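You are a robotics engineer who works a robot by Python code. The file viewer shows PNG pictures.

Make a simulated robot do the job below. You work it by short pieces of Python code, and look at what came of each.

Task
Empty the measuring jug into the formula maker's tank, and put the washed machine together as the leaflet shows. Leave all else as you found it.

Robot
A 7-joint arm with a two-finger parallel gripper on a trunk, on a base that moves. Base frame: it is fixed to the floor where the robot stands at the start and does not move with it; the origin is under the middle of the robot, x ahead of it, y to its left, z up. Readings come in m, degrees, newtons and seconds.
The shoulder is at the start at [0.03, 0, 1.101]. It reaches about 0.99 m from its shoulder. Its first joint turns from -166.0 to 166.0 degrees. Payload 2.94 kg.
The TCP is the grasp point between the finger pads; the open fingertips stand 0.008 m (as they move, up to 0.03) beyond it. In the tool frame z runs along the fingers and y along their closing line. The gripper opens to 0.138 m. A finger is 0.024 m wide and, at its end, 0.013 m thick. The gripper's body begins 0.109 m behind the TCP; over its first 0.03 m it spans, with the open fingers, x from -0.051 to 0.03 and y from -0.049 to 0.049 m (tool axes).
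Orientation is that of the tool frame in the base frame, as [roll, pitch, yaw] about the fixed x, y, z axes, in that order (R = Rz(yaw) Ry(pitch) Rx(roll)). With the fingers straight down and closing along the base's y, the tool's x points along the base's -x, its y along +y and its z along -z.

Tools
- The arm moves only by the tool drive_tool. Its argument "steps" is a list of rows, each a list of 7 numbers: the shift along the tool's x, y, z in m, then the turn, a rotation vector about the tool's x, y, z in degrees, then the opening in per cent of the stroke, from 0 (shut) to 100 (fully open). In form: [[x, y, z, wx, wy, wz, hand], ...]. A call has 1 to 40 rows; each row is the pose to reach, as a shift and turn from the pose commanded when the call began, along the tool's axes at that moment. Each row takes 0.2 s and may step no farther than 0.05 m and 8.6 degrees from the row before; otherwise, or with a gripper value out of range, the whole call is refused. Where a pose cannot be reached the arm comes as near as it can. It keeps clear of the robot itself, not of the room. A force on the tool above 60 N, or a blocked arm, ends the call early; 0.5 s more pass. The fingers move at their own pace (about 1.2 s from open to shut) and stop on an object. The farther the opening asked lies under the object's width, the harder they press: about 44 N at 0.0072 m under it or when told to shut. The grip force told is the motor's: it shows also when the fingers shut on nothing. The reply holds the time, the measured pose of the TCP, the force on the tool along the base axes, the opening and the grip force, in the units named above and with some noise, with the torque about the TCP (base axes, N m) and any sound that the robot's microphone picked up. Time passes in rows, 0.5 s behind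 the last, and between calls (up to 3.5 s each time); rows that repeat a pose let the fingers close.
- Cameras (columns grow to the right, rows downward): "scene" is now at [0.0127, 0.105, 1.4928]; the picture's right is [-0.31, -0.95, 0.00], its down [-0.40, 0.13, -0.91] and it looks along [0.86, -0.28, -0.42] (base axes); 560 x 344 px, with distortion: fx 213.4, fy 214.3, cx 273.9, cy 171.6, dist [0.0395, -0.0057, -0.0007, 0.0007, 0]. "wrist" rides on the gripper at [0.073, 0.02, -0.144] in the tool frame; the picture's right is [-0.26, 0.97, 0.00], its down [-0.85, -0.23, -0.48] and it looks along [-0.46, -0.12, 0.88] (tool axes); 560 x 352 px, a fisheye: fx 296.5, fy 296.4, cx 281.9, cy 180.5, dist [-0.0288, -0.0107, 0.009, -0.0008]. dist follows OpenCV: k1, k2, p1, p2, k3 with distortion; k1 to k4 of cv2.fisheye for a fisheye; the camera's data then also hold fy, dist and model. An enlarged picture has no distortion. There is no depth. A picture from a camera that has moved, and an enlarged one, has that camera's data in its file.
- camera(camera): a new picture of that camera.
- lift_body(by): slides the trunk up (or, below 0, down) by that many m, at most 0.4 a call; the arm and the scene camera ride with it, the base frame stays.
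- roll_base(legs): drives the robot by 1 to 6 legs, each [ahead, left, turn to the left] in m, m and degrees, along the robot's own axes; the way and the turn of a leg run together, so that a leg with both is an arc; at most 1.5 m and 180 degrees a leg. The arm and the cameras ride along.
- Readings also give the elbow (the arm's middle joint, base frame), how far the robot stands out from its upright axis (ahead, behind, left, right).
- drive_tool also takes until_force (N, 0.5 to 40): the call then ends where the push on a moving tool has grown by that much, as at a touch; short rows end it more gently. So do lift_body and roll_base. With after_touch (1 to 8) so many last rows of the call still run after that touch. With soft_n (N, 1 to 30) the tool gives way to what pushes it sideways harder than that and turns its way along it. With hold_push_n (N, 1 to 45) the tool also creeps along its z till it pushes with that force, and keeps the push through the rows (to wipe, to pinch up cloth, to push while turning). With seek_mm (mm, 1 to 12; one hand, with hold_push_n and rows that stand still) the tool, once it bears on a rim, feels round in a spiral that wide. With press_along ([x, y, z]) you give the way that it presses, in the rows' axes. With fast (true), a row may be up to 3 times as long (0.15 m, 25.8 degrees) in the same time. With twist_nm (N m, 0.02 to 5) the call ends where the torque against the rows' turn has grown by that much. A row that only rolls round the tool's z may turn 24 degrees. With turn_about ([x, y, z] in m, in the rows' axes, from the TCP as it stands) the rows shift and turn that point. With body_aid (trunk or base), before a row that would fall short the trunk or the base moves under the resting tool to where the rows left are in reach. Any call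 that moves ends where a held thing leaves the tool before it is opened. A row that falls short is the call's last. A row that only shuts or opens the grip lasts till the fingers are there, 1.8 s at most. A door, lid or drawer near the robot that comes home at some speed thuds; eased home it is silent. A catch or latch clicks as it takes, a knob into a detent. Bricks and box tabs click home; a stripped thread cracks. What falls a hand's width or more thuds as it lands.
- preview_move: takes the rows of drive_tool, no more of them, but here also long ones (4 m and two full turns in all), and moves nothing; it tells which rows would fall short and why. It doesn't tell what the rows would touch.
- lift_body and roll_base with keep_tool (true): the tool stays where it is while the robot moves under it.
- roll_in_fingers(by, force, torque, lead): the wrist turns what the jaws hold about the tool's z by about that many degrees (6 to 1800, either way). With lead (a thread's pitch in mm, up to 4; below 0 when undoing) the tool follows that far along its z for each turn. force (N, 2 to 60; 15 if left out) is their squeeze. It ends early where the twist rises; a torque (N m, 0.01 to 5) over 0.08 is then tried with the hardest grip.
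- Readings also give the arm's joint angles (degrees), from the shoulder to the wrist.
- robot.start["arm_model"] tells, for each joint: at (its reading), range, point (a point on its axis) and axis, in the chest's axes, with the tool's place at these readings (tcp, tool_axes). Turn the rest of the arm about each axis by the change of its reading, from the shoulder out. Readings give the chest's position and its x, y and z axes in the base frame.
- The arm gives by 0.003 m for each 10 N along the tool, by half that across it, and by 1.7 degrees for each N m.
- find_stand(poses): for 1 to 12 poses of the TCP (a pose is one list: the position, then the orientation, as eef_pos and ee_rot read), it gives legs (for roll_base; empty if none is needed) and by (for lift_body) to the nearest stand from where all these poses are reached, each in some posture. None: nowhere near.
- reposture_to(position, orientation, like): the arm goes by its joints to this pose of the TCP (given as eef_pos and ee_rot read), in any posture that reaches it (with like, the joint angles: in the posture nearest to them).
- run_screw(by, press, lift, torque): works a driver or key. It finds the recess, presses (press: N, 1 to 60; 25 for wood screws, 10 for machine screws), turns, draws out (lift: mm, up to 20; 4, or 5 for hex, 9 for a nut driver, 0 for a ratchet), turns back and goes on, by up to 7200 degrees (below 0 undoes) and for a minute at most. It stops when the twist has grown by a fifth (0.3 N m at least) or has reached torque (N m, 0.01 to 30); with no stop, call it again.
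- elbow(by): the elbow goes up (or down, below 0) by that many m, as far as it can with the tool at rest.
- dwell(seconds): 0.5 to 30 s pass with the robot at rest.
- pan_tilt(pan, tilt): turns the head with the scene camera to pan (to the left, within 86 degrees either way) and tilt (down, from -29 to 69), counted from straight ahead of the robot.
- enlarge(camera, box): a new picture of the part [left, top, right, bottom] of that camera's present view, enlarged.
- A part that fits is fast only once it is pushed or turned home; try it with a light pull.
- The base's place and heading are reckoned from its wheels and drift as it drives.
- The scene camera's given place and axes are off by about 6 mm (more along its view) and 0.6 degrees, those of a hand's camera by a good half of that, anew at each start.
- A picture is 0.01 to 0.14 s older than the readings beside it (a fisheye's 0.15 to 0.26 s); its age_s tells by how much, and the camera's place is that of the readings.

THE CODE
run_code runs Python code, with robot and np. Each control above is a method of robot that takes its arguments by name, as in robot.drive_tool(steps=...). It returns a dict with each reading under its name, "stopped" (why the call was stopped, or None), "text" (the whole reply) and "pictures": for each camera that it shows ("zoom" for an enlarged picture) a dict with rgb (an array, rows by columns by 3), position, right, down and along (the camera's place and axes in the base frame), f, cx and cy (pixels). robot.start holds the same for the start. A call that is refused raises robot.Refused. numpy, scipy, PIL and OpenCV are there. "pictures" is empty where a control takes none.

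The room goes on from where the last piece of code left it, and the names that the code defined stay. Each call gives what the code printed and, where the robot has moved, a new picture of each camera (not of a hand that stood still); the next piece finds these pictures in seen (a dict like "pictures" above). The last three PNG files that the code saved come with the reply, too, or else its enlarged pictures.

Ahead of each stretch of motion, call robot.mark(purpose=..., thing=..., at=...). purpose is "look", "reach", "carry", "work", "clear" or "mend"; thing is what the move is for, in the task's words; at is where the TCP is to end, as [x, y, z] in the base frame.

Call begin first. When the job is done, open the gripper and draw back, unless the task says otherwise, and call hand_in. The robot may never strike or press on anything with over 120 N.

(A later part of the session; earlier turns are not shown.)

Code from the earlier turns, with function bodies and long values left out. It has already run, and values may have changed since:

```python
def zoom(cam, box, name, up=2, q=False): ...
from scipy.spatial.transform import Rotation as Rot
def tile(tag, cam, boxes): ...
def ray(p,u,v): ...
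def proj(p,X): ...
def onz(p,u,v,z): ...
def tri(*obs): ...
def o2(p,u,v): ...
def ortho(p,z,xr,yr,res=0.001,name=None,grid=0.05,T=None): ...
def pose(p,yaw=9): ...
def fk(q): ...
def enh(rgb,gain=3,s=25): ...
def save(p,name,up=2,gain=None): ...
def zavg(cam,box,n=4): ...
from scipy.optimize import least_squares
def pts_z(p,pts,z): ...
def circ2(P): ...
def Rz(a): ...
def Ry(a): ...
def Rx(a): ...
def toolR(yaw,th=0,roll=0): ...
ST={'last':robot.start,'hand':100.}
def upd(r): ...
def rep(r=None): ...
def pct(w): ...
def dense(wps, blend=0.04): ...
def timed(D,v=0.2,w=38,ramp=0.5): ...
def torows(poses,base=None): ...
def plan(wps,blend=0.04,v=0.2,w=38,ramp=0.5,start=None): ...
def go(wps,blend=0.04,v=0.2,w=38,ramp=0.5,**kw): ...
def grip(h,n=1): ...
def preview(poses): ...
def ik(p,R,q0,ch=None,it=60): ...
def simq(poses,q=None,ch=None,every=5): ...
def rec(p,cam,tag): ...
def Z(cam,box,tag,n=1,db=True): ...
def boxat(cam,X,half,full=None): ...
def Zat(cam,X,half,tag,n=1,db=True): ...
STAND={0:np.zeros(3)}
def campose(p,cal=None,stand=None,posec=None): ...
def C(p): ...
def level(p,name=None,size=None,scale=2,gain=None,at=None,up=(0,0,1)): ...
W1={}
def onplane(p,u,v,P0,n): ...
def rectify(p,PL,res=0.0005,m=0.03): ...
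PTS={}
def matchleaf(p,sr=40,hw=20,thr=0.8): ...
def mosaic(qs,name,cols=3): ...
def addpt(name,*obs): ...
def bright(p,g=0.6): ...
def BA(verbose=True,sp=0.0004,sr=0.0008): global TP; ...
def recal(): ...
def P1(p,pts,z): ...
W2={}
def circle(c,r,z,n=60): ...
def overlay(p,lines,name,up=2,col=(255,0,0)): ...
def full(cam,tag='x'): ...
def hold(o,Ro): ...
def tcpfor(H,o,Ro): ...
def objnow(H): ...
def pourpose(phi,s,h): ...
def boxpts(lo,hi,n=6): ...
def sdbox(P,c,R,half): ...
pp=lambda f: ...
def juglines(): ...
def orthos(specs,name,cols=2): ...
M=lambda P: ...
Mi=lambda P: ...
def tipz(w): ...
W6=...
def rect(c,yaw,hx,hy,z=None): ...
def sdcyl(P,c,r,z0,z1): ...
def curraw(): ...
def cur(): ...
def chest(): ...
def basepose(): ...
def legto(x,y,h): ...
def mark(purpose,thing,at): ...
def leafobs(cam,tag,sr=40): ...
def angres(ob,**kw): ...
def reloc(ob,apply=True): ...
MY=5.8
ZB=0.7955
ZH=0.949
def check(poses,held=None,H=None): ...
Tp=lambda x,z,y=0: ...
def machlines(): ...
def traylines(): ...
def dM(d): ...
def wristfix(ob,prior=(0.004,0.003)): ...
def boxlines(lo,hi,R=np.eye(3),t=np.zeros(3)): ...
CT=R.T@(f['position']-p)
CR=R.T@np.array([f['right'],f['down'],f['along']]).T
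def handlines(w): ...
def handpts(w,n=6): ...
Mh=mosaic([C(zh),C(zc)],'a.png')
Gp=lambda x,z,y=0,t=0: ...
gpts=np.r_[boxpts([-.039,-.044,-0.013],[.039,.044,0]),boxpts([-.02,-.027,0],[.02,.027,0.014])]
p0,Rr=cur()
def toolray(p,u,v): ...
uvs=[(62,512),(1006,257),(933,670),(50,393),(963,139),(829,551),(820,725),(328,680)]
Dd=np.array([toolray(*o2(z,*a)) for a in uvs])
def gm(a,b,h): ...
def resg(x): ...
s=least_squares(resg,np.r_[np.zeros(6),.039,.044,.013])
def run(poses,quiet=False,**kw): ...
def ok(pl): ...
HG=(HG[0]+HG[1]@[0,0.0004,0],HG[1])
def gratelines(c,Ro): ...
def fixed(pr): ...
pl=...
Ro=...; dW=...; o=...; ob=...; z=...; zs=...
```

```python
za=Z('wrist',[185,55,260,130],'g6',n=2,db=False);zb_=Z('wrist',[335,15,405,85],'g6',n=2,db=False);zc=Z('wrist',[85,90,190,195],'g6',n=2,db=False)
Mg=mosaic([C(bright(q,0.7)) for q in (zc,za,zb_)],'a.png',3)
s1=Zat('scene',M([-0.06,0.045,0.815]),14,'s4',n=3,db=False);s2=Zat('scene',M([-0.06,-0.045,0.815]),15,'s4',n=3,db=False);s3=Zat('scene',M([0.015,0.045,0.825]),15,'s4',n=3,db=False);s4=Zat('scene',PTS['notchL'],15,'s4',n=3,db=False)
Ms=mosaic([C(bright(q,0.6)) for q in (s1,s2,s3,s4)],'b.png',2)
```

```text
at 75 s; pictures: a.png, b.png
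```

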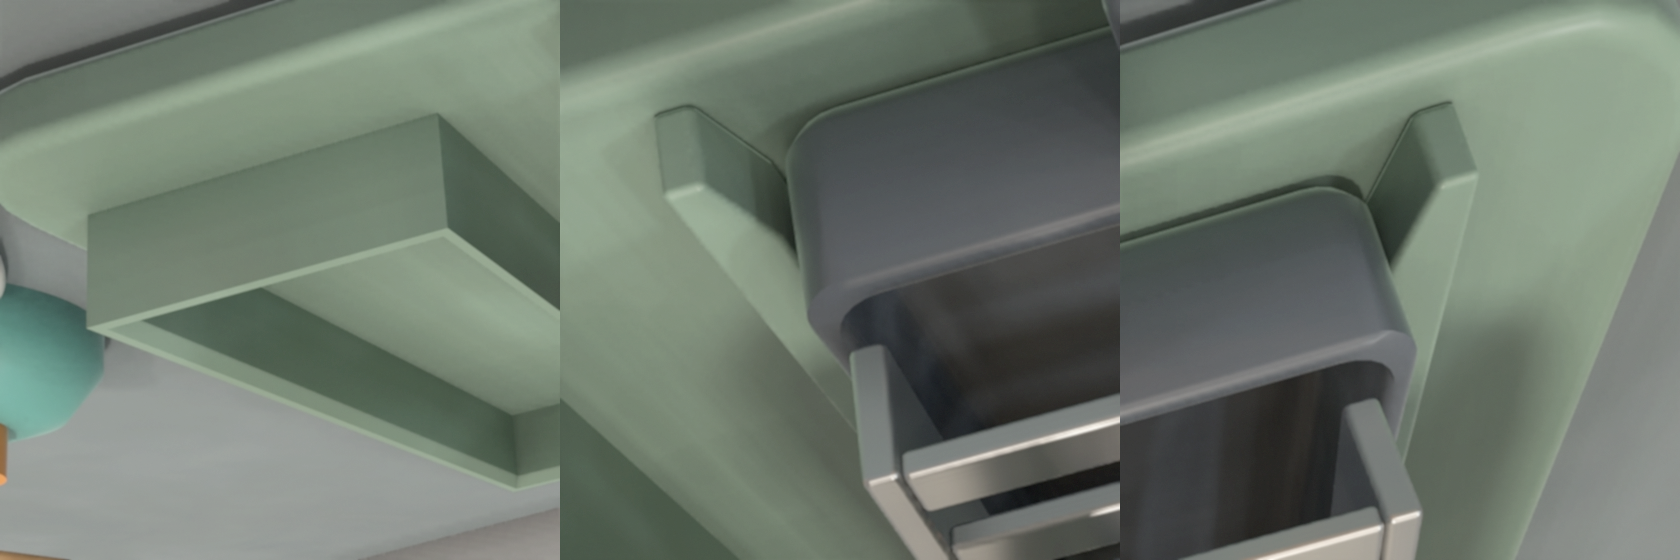

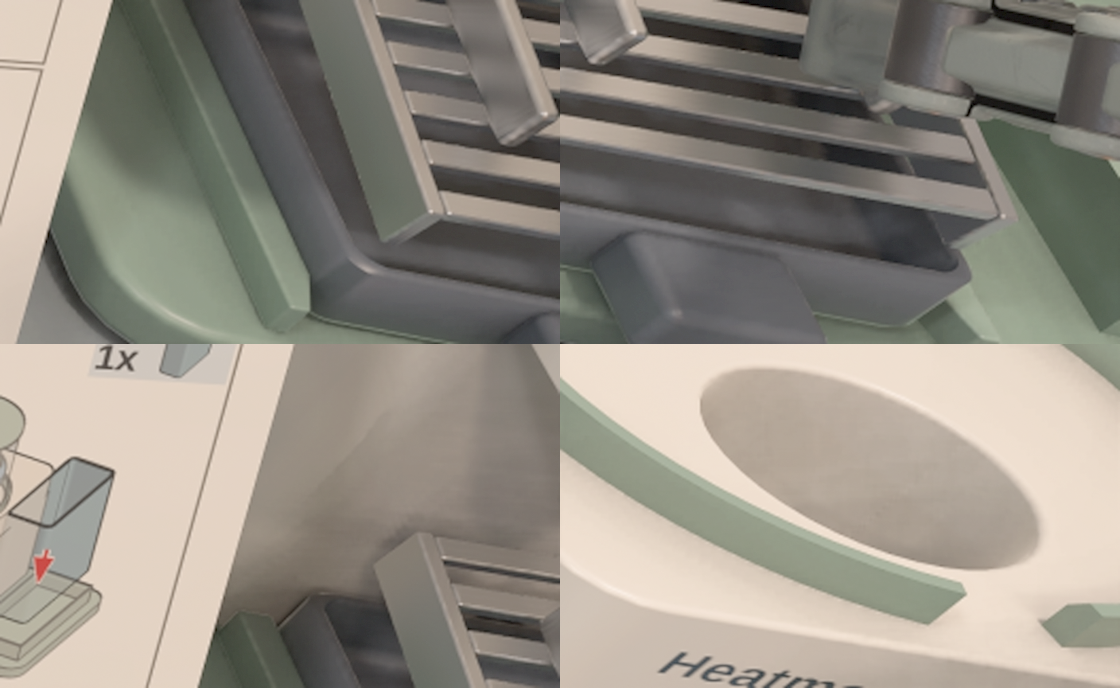

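```python
obw=[('sockFL',Mg[0],448,229),('sockFR',Mg[0],87,329),('sockFLb',Mg[0],437,114),('railR',Mg[1],667,198),('railL',Mg[2],1440,184)]
dW=wristfix(obw+ob[:3])
obs_=leafobs('scene','s4')[::6]+[('railL',Ms[0],310,312),('notchL',Ms[3],967,595),('notchLb',Ms[3],928,625)]*3
_=wristfix(obs_)
for m in Mg+Ms: C(m)
for nm,a,b in (('NL top',(Mg[2],1421,513),(Ms[0],429,214)),('NL bot',(Mg[2],1379,400),(Ms[0],383,243)),('NR top',(Mg[1],866,487),(Ms[1],1019,218)),('FL top',o2(C(z),870,739),(Ms[2],417,532))):
    X,e=tri(a,b);print(nm,Mi(X),e)
o,Ro=objnow(HG);print('model',Mi(o+dW+np.array([[-.0394,.0451,0],[-.0394,.0451,-.014],[-.0394,-.0451,0],[.0394,.0451,0]])@Ro.T))
for zz_ in (0.8125,0.8135):
    print('tray w',Mi(P1(Mg[1],[(900,287),(1100,228),(842,335),(808,315)],zz_)),Mi(P1(Mg[2],[(1150,417),(1340,363),(1395,400),(1415,365)],zz_)))
    print('tray s',Mi(P1(Ms[0],[(400,268),(550,293),(300,150)],zz_)),Mi(P1(Ms[1],[(900,265),(957,255)],zz_)),Mi(P1(Ms[2],[(350,593),(350,645)],zz_)))
```

```text
n 8 cam [-3.4 -1.8 -0. ] [ 0.06  0.05 -0.01] true-minus-read at tcp mm [-3.5 -1.7 -0.1] rms 0.47
n 20 cam [-1.9 -4.3  1.5] [ 0.17 -0.02  0.18] true-minus-read at tcp mm [ 0.1 -0.6 -0. ] rms 0.29
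NL top [-0.0631  0.0464  0.832 ] [0.0003, 0.0003]
NL bot [-0.0615  0.0465  0.8183] [0.0005, 0.0005]
NR top [-0.0598 -0.0465  0.8305] [0.0002, 0.0002]
FL top [0.0157 0.0463 0.843 ] [0.0, 0.0]
model [[-0.0669  0.044   0.8339]
 [-0.065   0.044   0.82  ]
 [-0.0663 -0.0462  0.8342]
 [ 0.0112  0.0445  0.8448]]
tray w [[-0.0614 -0.0399  0.8125]
 [-0.0618 -0.0208  0.8125]
 [-0.0567 -0.0475  0.8125]
 [-0.0611 -0.049   0.8125]] [[-0.0615  0.0255  0.8125]
 [-0.0615  0.0444  0.8125]
 [-0.0531  0.0511  0.8125]
 [-0.0579  0.0523  0.8125]]
tray s [[-0.0619  0.0399  0.8125]
 [-0.0611  0.0116  0.8125]
 [-0.0334  0.0492  0.8125]] [[-0.0624 -0.0358  0.8125]
 [-0.0567 -0.0486  0.8125]] [[0.0239 0.04   0.8125]
 [0.0073 0.0455 0.8125]]
tray w [[-0.0628 -0.0396  0.8135]
 [-0.0632 -0.0206  0.8135]
 [-0.0582 -0.047   0.8135]
 [-0.0625 -0.0485  0.8135]] [[-0.0629  0.0253  0.8135]
 [-0.0629  0.0439  0.8135]
 [-0.0546  0.0506  0.8135]
 [-0.0594  0.0518  0.8135]]
tray s [[-0.0628  0.0408  0.8135]
 [-0.0619  0.0125  0.8135]
 [-0.0343  0.0501  0.8135]] [[-0.0633 -0.0348  0.8135]
 [-0.0576 -0.0475  0.8135]] [[0.0228 0.0409 0.8135]
 [0.0063 0.0463 0.8135]]
at 75 s; pictures: 380_zoom.png, 381_zoom.png, 382_zoom.png
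```

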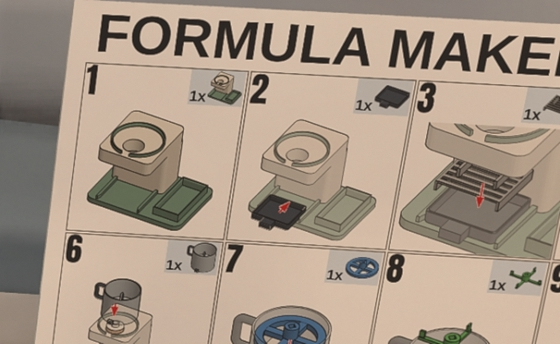

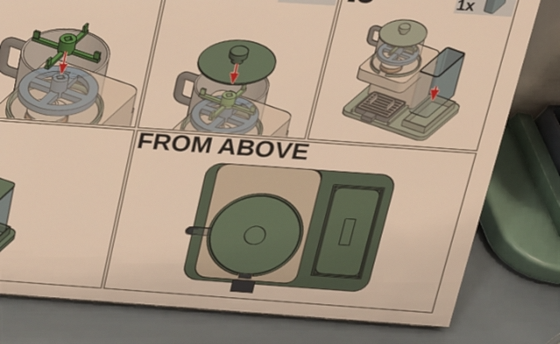

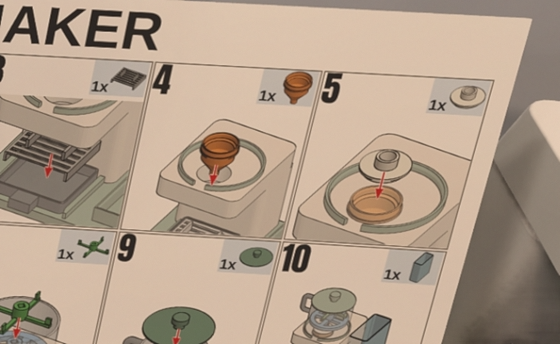

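```python
p0,Rr=cur();E=M([-0.0605,0,0.818])-dW;pG0,RG0=p0,Rr
def about(E,Rw,d,p0,Rr): return (E+Rw@(p0-E)+d,Rw@Rr)
RyM=lambda a:Rz(MY)@Ry(a)@Rz(-MY)
pl=plan([about(E,RyM(0),dM([0.0008,0.0008,-0.002]),p0,Rr),about(E,RyM(1),dM([0.0008,0.0008,-0.010]),p0,Rr),about(E,RyM(8),dM([0.0002,0.0008,-0.017]),p0,Rr),about(E,RyM(8),dM([0.0002,0.0008,-0.023]),p0,Rr)],blend=0.003,v=0.015,w=8,ramp=0.3)
r=run(pl,until_force=3)
print(len(pl),Rz(-MY)@(cur()[0]-p0),Rot.from_matrix(Rz(-MY)@objnow(HG)[1]).as_euler('xyz',degrees=True))
z=Z('wrist',[205,40,405,200],'g7',n=2,db=False);save(bright(z,0.7),'a.png')
zs=Zat('scene',M([-0.03,0,0.82]),38,'s4',n=3,db=False);save(bright(zs,0.7),'b.png')
```

```text
clock 77.8 | stopped None | eef_pos [0.811, -0.3506, 0.8444] | ee_rot [-179.8, 39.3, -174.0] | contact_force [0.6, 0.5, 2.0] | wrist_torque [0.05, -0.01, 0.03] | opening 0.004 | finger_force 41.0 | joint angles [-95.5, -76.4, -119.6, 69.0, -41.5, 33.6, -36.5] | elbow [0.3287, -0.2509, 1.1696] | robot x, y, heading [0.1832, 0.0807, 9.0] | chest position [0.18, 0.0794, 1.1013]
    joints allow a turn about the tool's z of [240.0, -140.0]
12 [ 0.0073 -0.0008 -0.0223] [-0.0429 -0.0457  0.2056]
at 78 s; pictures: scene, wrist, a.png, b.png
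```

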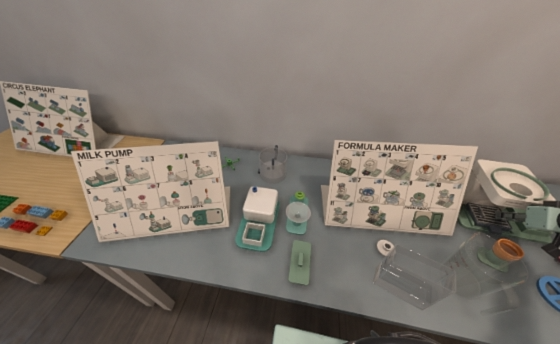

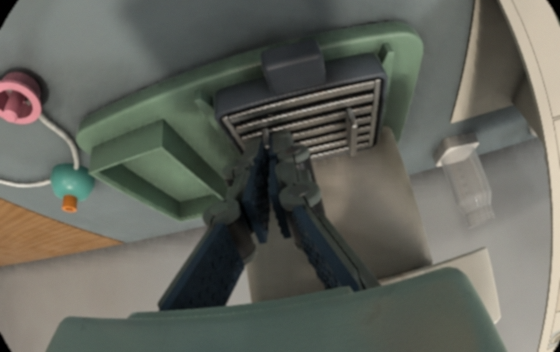

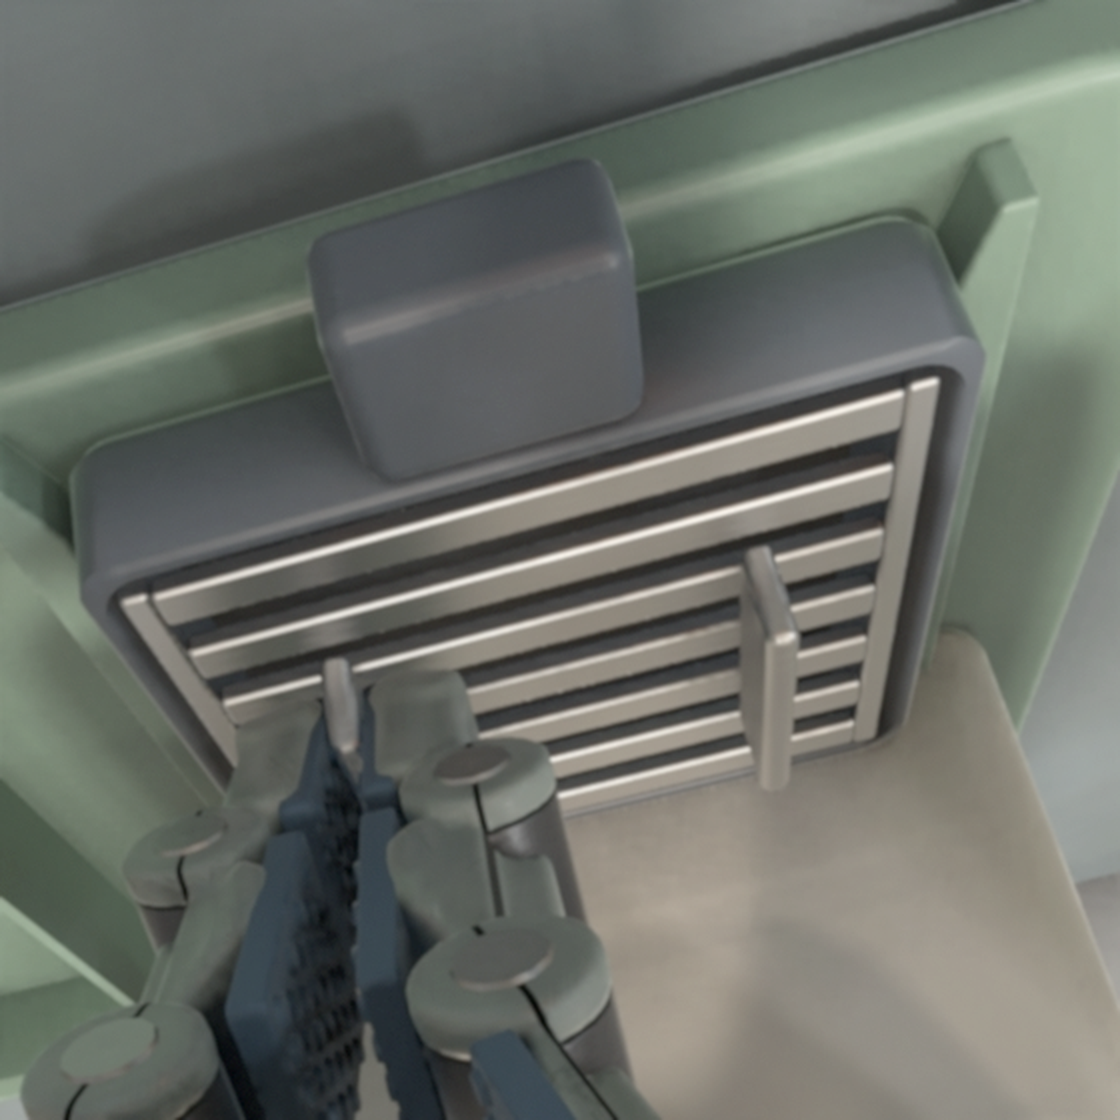

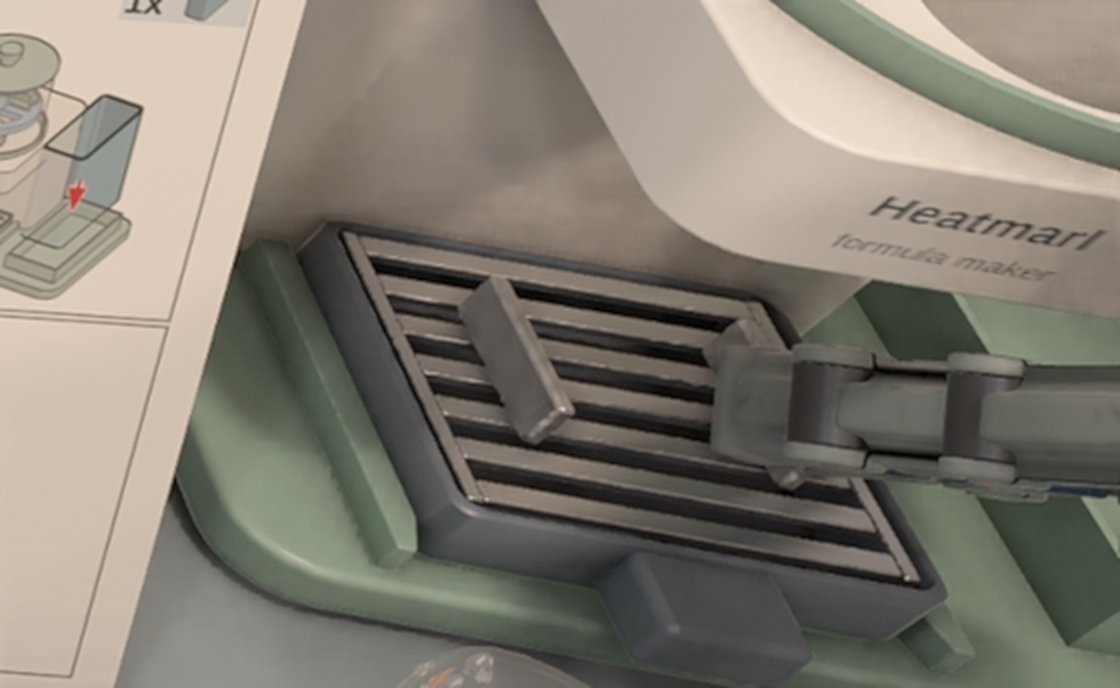

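```python
FC=PTS['funnelc']
def sideview(p,c,name,w=0.045,z0=0.78,z1=0.87,res=0.00015):
    C(p);d=np.r_[(np.array(c)[:2]-p['position'][:2]),0];d/=np.linalg.norm(d);l=np.cross([0,0,1],d)
    return ortho(p,0,(z0,z1),(-w,w),res,name,0.01,T=lambda P:np.r_[c[:2],0]+P[:,1:2]*l+P[:,0:1]*np.array([0,0,1.]))
ims=[sideview(p,FC,None) for p in (W2['sock'],W1['funnel'])]
_=mosaic([dict(rgb=i,cx=0,cy=0) for i in ims],'a.png')
ims=[sideview(p,PTS['coverc'],None,0.04,0.77,0.82,0.00012) for p in (W2['cover'],Mh[1])]
_=mosaic([dict(rgb=i,cx=0,cy=0) for i in ims],'b.png')
_=ortho(C(W6['funnel']),FC[2],(FC[0]-.04,FC[0]+.04),(FC[1]-.04,FC[1]+.04),0.00012,'c.png',0.01)
```

```text
at 78 s; pictures: a.png, b.png, c.png
```

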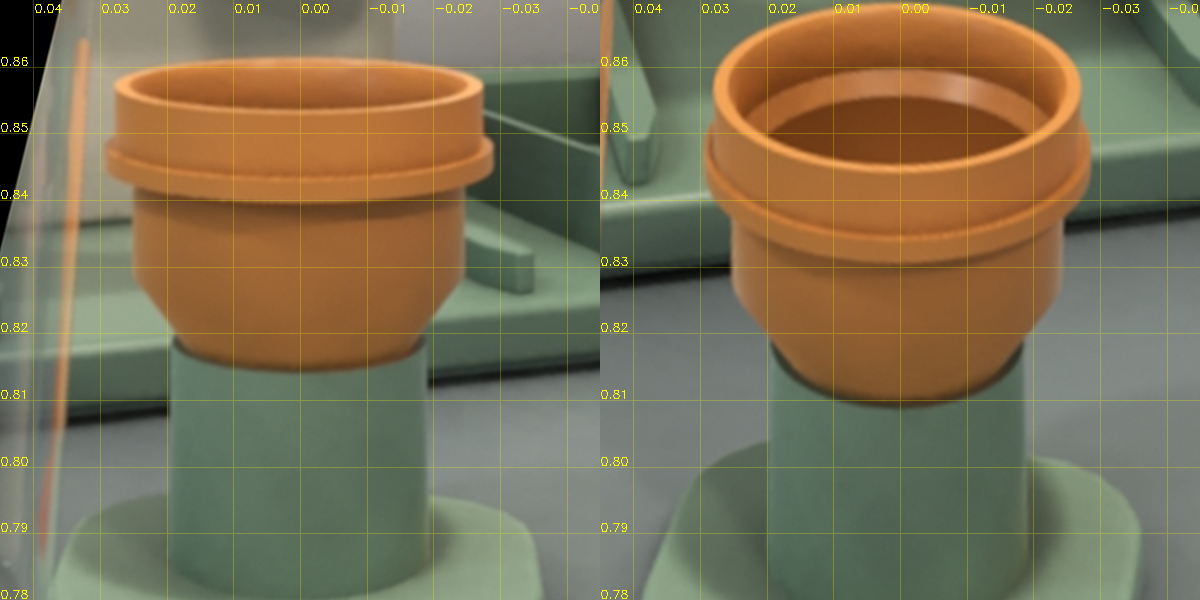

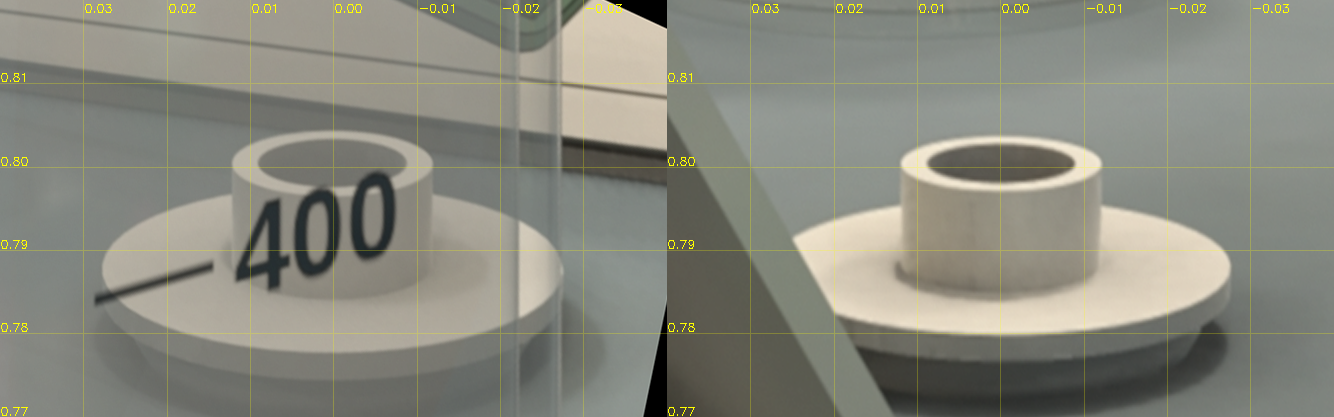

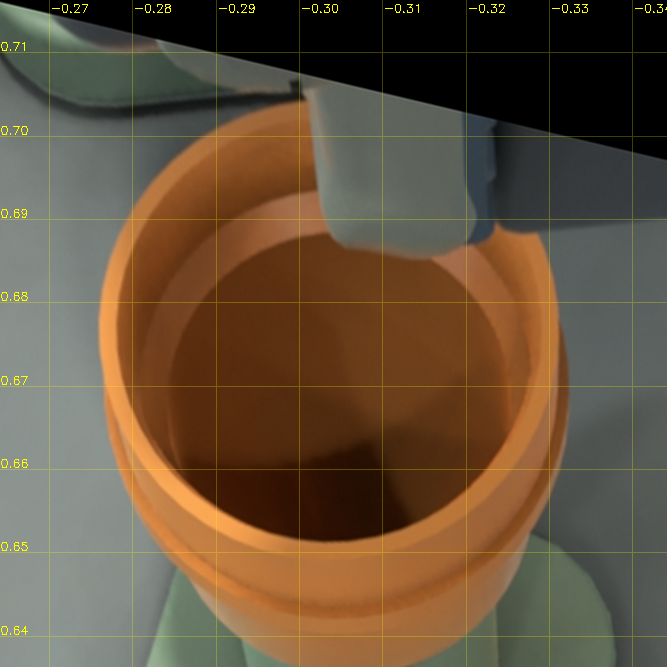

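```python
p0,Rr=cur()
mark('clear','grate',p0-0.06*Rr[:,2])
r=grip(pct(0.016))
Rf=toolR(0,0);Gf=np.r_[FC[:2],0.8487+tipz(0.055)]
pl=plan([(p0+dM([-0.035,0,0.033]),Rr,pct(0.02)),(M([-0.115,-0.015,0.925]),toolR(4,26),pct(0.05)),(Gf+[0,0,0.04],Rf,pct(0.075))],blend=[0.02,0.04],v=0.13,w=30)
check(pl)
mark('reach','funnel',Gf)
if ok(pl): r=run(pl)
```

```text
clock 78.6 | stopped None | eef_pos [0.8096, -0.3493, 0.8448] | ee_rot [-179.7, 39.4, -174.0] | contact_force [-0.4, -0.4, 5.0] | wrist_torque [-0.04, -0.03, -0.03] | opening 0.0157 | finger_force 0.0 | joint angles [-95.4, -76.4, -119.6, 69.2, -41.5, 33.3, -36.4] | elbow [0.3279, -0.2509, 1.1675] | robot x, y, heading [0.1831, 0.0807, 9.0] | chest position [0.1796, 0.0796, 1.1013]
    mean force [0.2, -0.2, 3.46]
    joints allow a turn about the tool's z of [240.0, -140.0]
12 rows {('hand', 'head'): (0.0114, 0), ('hand', 'funnel'): (0.0347, 9), ('hand', 'jug'): (0.0357, 11)}
wrist dist 0.602..0.621 every row is in reach
clock 81.4 | stopped None | eef_pos [0.6734, -0.3053, 0.9124] | ee_rot [-179.9, -0.1, -179.9] | contact_force [-0.5, -0.5, 0.2] | wrist_torque [-0.01, -0.04, -0.04] | opening 0.0745 | finger_force 0.0 | joint angles [-102.5, -57.7, -126.4, 72.9, -46.1, 71.2, -14.1] | elbow [0.3508, -0.1984, 1.274] | robot x, y, heading [0.1832, 0.0807, 9.0] | chest position [0.18, 0.0795, 1.101]
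    joints allow a turn about the tool's z of [190.0, -170.0]
at 81 s; pictures: scene, wrist
```

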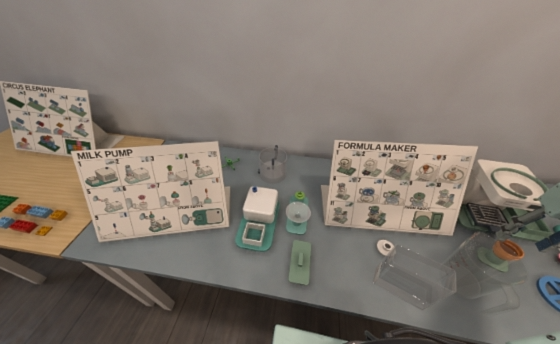

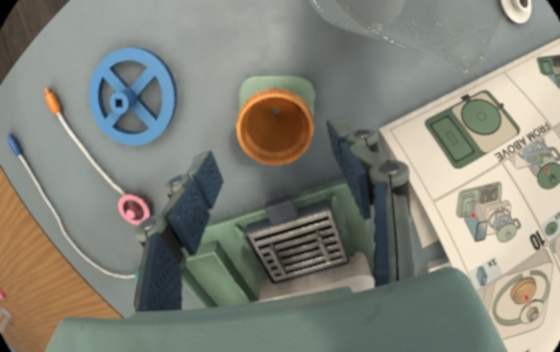

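```python
from scipy.ndimage import map_coordinates, gaussian_filter1d
def edgepts(p,c,r,rng=0.003,n=72,ang=None,Ro=np.eye(3),minmag=2.0):
    C(p);im=p['rgb'].astype(np.float32);H,W=im.shape[:2];out=[]
    for a in (np.linspace(0,360,n,endpoint=False) if ang is None else ang):
        e=Ro@np.array([np.cos(np.radians(a)),np.sin(np.radians(a)),0]);u0,u1=proj(p,[c+e*(r-rng),c+e*(r+rng)]);L=np.linalg.norm(u1-u0)
        uv=np.linspace(u0,u1,max(int(L*2),8))
        if (uv<1).any() or (uv>[W-2,H-2]).any(): continue
        g=np.stack([gaussian_filter1d(map_coordinates(im[...,k],[uv[:,1],uv[:,0]],order=1),2,order=1,mode='nearest') for k in range(3)],1)
        m=np.linalg.norm(g,axis=1);i=m.argmax()
        if m[i]>minmag and 0<i<len(m)-1: out.append(uv[i])
    return np.array(out)
def fitcirc(p,c,r,rng=0.003,ang=None,name=None,fixr=False,minmag=2.0,its=(1,0.4)):
    c=np.array(c,float)
    for k in its:
        uv=edgepts(p,c,r,rng*k,ang=ang,minmag=minmag);P=P1(p,uv,c[2])
        best=None;rs=np.random.RandomState(0)
        for _ in range(300):
            s=circ2(P[rs.choice(len(P),3,replace=False)])
            if abs(s[2]-r)>0.0009: continue
            inl=np.abs(np.linalg.norm(P[:,:2]-s[:2],axis=1)-s[2])<0.0003
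            if best is None or inl.sum()>best.sum(): best=inl
        s=least_squares(lambda x:np.r_[np.linalg.norm(P[best,:2]-x[:2],axis=1)-x[2],(x[2]-r)*(10 if fixr else 0.01)],[c[0],c[1],r]).x
        c[:2]=s[:2];r=s[2]
    print('circle',c,'r %.4f'%r,'inl',best.sum(),'/',len(P))
    if name: overlay(p,[circle(c,r,c[2])],name)
    return c,r
ob=leafobs('wrist','f1');dW=wristfix(ob)
z=Zat('wrist',FC,55,'f1',n=2,db=False);c,rr=fitcirc(z,FC,0.0275,name='a.png');print(c-FC)
zw=Zat('wrist',PTS['wheelc']-[0,0,0.015],58,'f1',n=2,db=False)
z=Zat('wrist',M([-0.03,0,0.81]),70,'f1',n=2,db=False);zs=Zat('scene',M([-0.03,0,0.82]),38,'s4',n=3,db=False)
orthos([(bright(z),0.8125,(-0.10,0.03),(-0.065,0.065),0.0002,0.01,M),(bright(zs),0.8125,(-0.10,0.03),(-0.065,0.065),0.0002,0.01,M)],'b.png')
```

```text
n 29 cam [ 1.8 -2.2  1.1] [ 0.   -0.18 -0.14] true-minus-read at tcp mm [ 2.2 -2.4  1.3] rms 0.17
circle [ 0.6767 -0.3039  0.8568] r 0.0277 inl 62 / 71
[0.0005 0.0002 0.    ]
at 81 s; pictures: a.png, b.png
```

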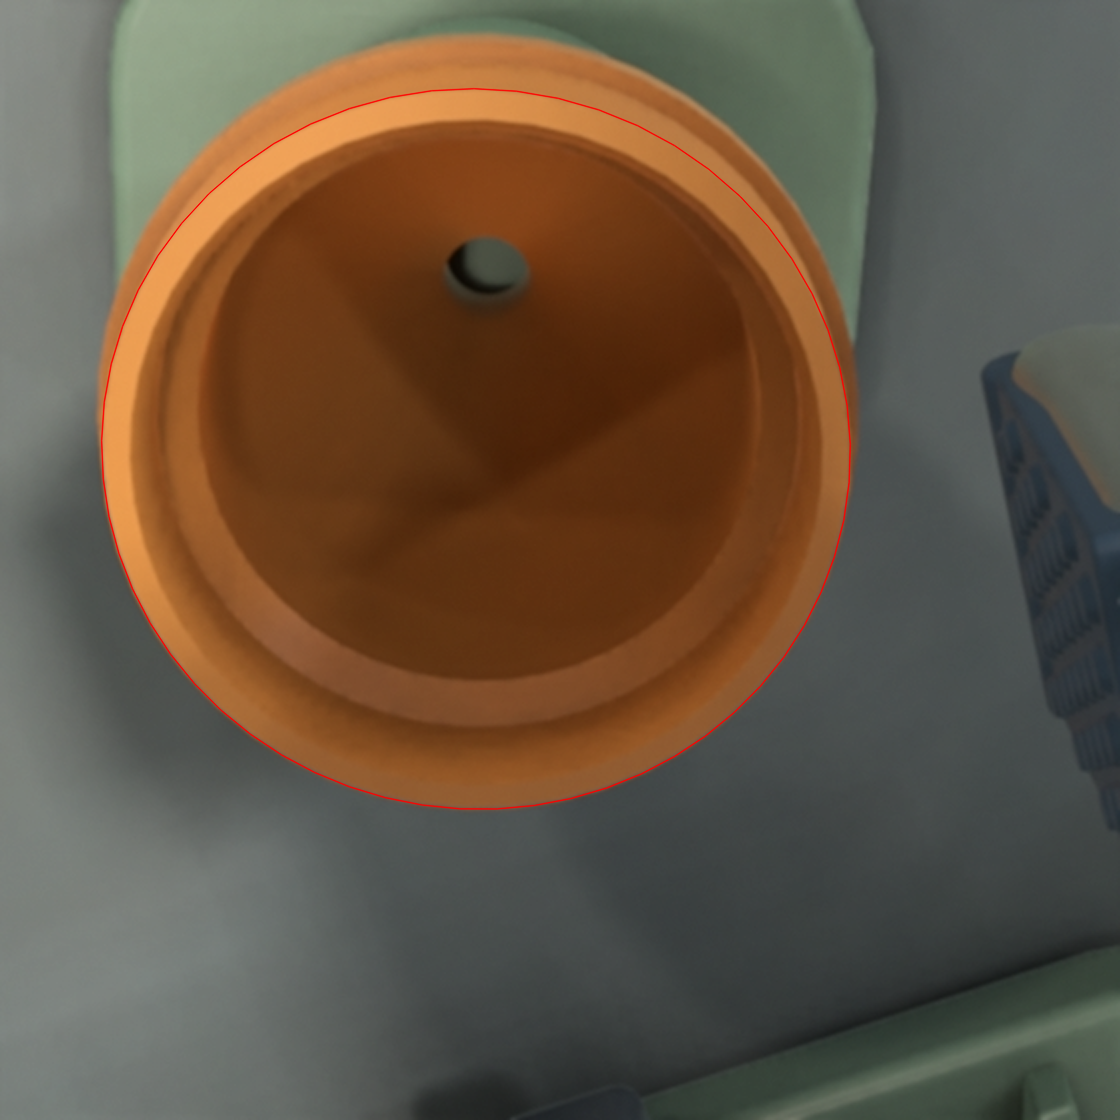

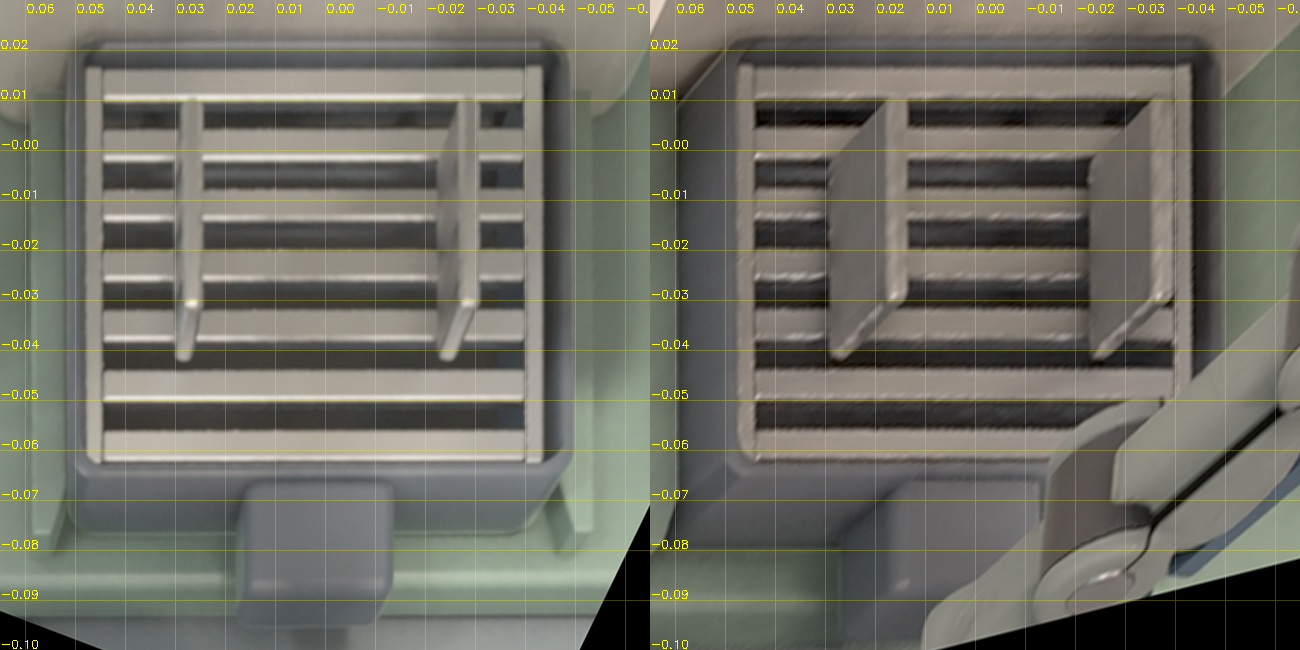

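```python
Gf=np.r_[c[:2],0.8490+tipz(0.055)]
r=go([(Gf-dW,Rf,pct(0.068))],v=0.06)
e=cur()[0]+dW-Gf;print(e)
if abs(e[0])<0.003 and abs(e[2])<0.002:
    r=grip(pct(0.048))
z=Z('wrist',[195,75,365,245],'f2',n=2,db=False);save(z,'a.png')
```

```text
clock 82.9 | stopped None | eef_pos [0.6699, -0.3037, 0.8757] | ee_rot [-179.9, -0.2, 179.6] | contact_force [-0.2, 1.3, 0.0] | wrist_torque [0.03, 0.0, -0.01] | opening 0.0699 | finger_force 0.1 | joint angles [-102.4, -60.3, -127.8, 75.0, -48.0, 67.5, -12.3] | elbow [0.3551, -0.2077, 1.2602] | robot x, y, heading [0.1832, 0.0807, 9.0] | chest position [0.18, 0.0794, 1.101]
    joints allow a turn about the tool's z of [190.0, -170.0]
[-0.001  -0.0002  0.0012]
clock 84.1 | stopped None | eef_pos [0.6702, -0.3038, 0.8757] | ee_rot [179.9, -0.3, 179.7] | contact_force [-0.3, 0.7, -0.5] | wrist_torque [0.0, -0.01, 0.02] | opening 0.0562 | finger_force 43.4 | joint angles [-102.5, -60.3, -127.8, 75.0, -48.0, 67.5, -12.3] | elbow [0.3565, -0.2054, 1.2619] | robot x, y, heading [0.1832, 0.0807, 9.0] | chest position [0.1801, 0.0793, 1.101]
    mean force [0.22, 0.02, 0.0]
    joints allow a turn about the tool's z of [190.0, -170.0]
at 84 s; pictures: scene, wrist, a.png
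```

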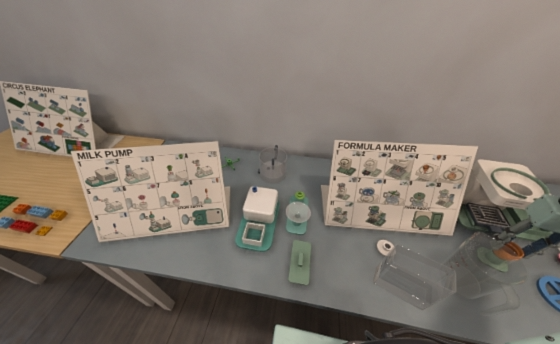

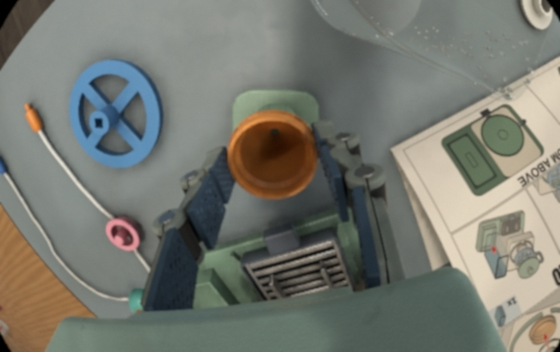

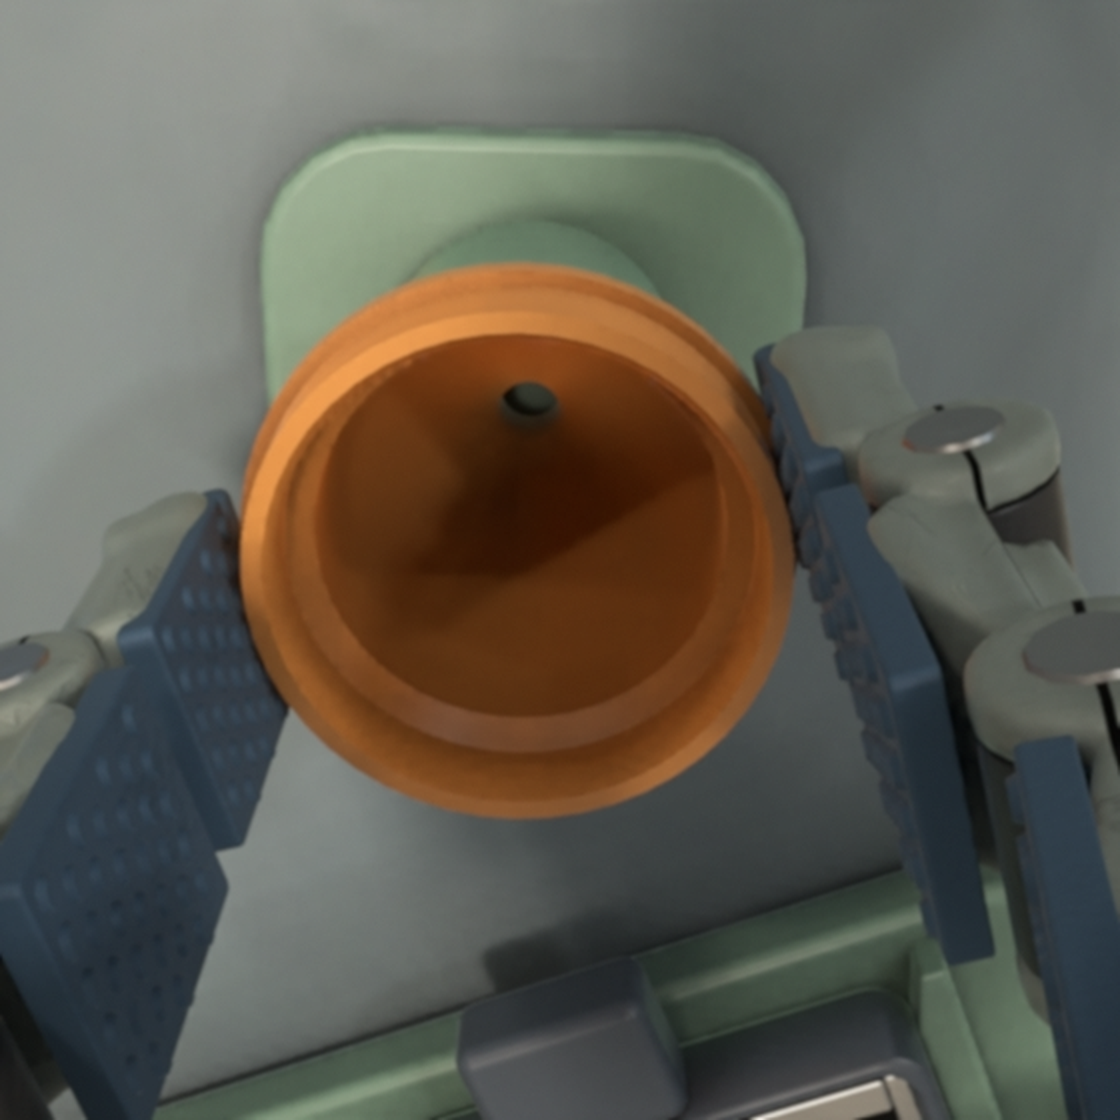

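```python
HF=hold(c-dW,np.eye(3));HOLE=np.array([0.831,-0.3198,ZH])
mark('carry','funnel',HOLE+[0,0,0.013+0.02])
p0,Rr=cur()
pl=plan([(p0+[0,0,0.06],),(p0+[0.025,-0.003,0.185],)],v=0.14,ramp=0.7)
def newstand(x,y,h=9.5,keep=False):
    r=upd(robot.roll_base(legs=[legto(x,y,h)],**({'keep_tool':True} if keep else {})));rep(r)
    s=ST['stand'];ST['stand']=s+1;STAND[s+1]=STAND[s].copy();return r
if ok(pl):
    r=run(pl)
    r=newstand(0.222,-0.13,9.1,True)
    obs_s=leafobs('scene','s5');reloc(obs_s)
    ob=leafobs('wrist','f3');dW=wristfix(ob)
    z=Z('wrist',[195,95,405,305],'f3',n=2,db=False);o,Ro=objnow(HF);_=overlay(z,machlines()+[circle(o+dW,0.0277,o[2]+dW[2])],'a.png')
```

```text
wrist dist 0.606..0.666 every row is in reach
clock 86.6 | stopped None | eef_pos [0.6944, -0.3053, 1.0583] | ee_rot [179.9, -0.2, 179.6] | contact_force [-0.4, -0.5, -0.6] | wrist_torque [-0.05, 0.02, -0.04] | opening 0.0562 | finger_force 43.5 | joint angles [-108.9, -52.9, -123.3, 53.4, -41.9, 90.7, -19.5] | elbow [0.3746, -0.1636, 1.303] | robot x, y, heading [0.1832, 0.0807, 9.0] | chest position [0.18, 0.0793, 1.1012]
    joints allow a turn about the tool's z of [200.0, -160.0]
clock 91.4 | stopped None | eef_pos [0.6955, -0.3012, 1.0585] | ee_rot [179.7, -0.4, 179.8] | contact_force [0.3, 0.5, 0.6] | wrist_torque [-0.02, -0.01, -0.04] | opening 0.0562 | finger_force 43.1 | joint angles [-102.0, -33.8, -112.3, 93.2, -31.8, 75.3, 4.2] | elbow [0.3493, -0.3101, 1.3934] | robot x, y, heading [0.216, -0.1271, 9.2] | chest position [0.2163, -0.1282, 1.1005]
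n 68 stand [ 0.0037 -0.003   0.0819] rms mm 0.36 shift at machine [ 0.0041 -0.0018]
n 94 cam [0.6 0.  0.8] [-0.02 -0.   -0.  ] true-minus-read at tcp mm [ 0.6 -0.1  0.8] rms 0.32
at 91 s; pictures: scene, wrist, a.png
```

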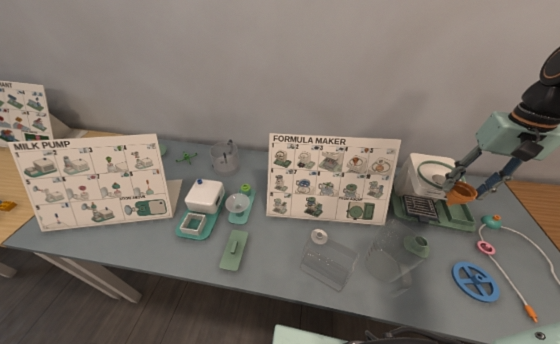

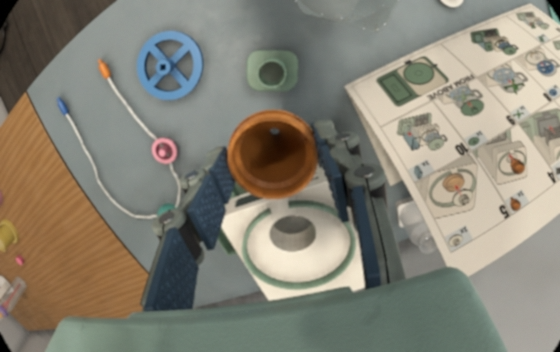

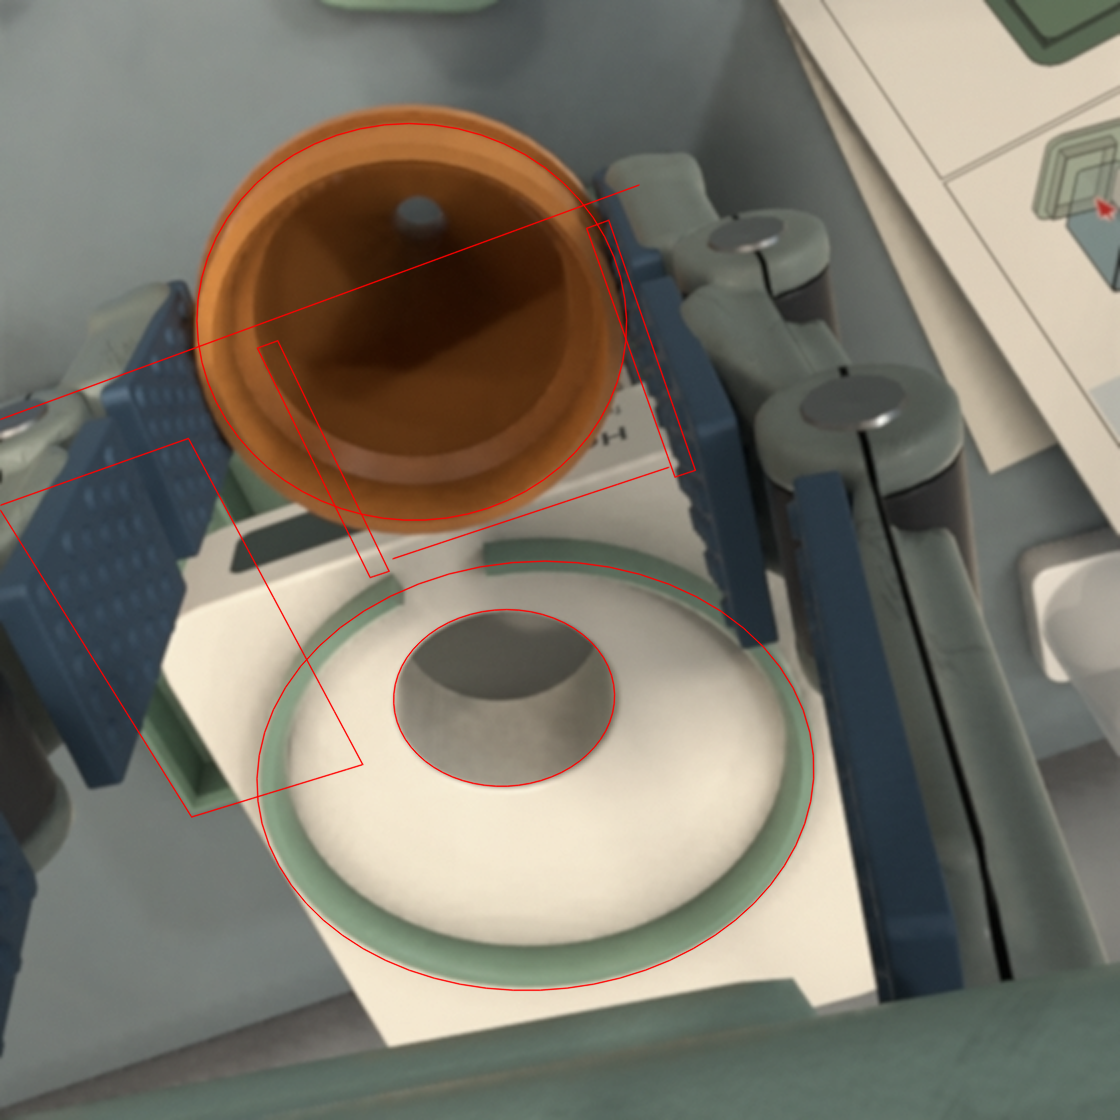

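```python
def circ3(pics,c,r,rng=0.004,angs=None):
    obs=[]
    for i,p in enumerate(pics):
        cc,rr=fitcirc(p,c,r,rng,ang=None if angs is None else angs[i]);obs.append((p,*proj(p,cc)[0]))
    X,e=tri(*obs);print('3d',X,e);return X
_=wristfix(obs_s)
o=objnow(HF)[0]+dW
z=Zat('wrist',o,60,'f3',n=2,db=False);zs=Zat('scene',o-[0,0,0.025],42,'s5',n=2,db=False)
X=circ3([z,zs],o,0.0276,0.003);print(X-o)
_=overlay(zs,[circle(X,0.0276,X[2]),[X,X-[0,0,0.07]]],'a.png');_=overlay(z,[circle(X,0.0276,X[2]),[X,X-[0,0,0.07]]],'b.png')
```

```text
n 68 cam [-0.3 -1.9 -0.1] [ 0.1  -0.02  0.1 ] true-minus-read at tcp mm [ 0.4 -0.3 -0.5] rms 0.35
circle [ 0.7031 -0.3037  1.0392] r 0.0278 inl 63 / 71
circle [ 0.7034 -0.3043  1.0392] r 0.0277 inl 34 / 41
3d [ 0.7028 -0.3038  1.0398] [0.0001, 0.0001]
[ 0.0019 -0.0009  0.0006]
at 91 s; pictures: a.png, b.png
```

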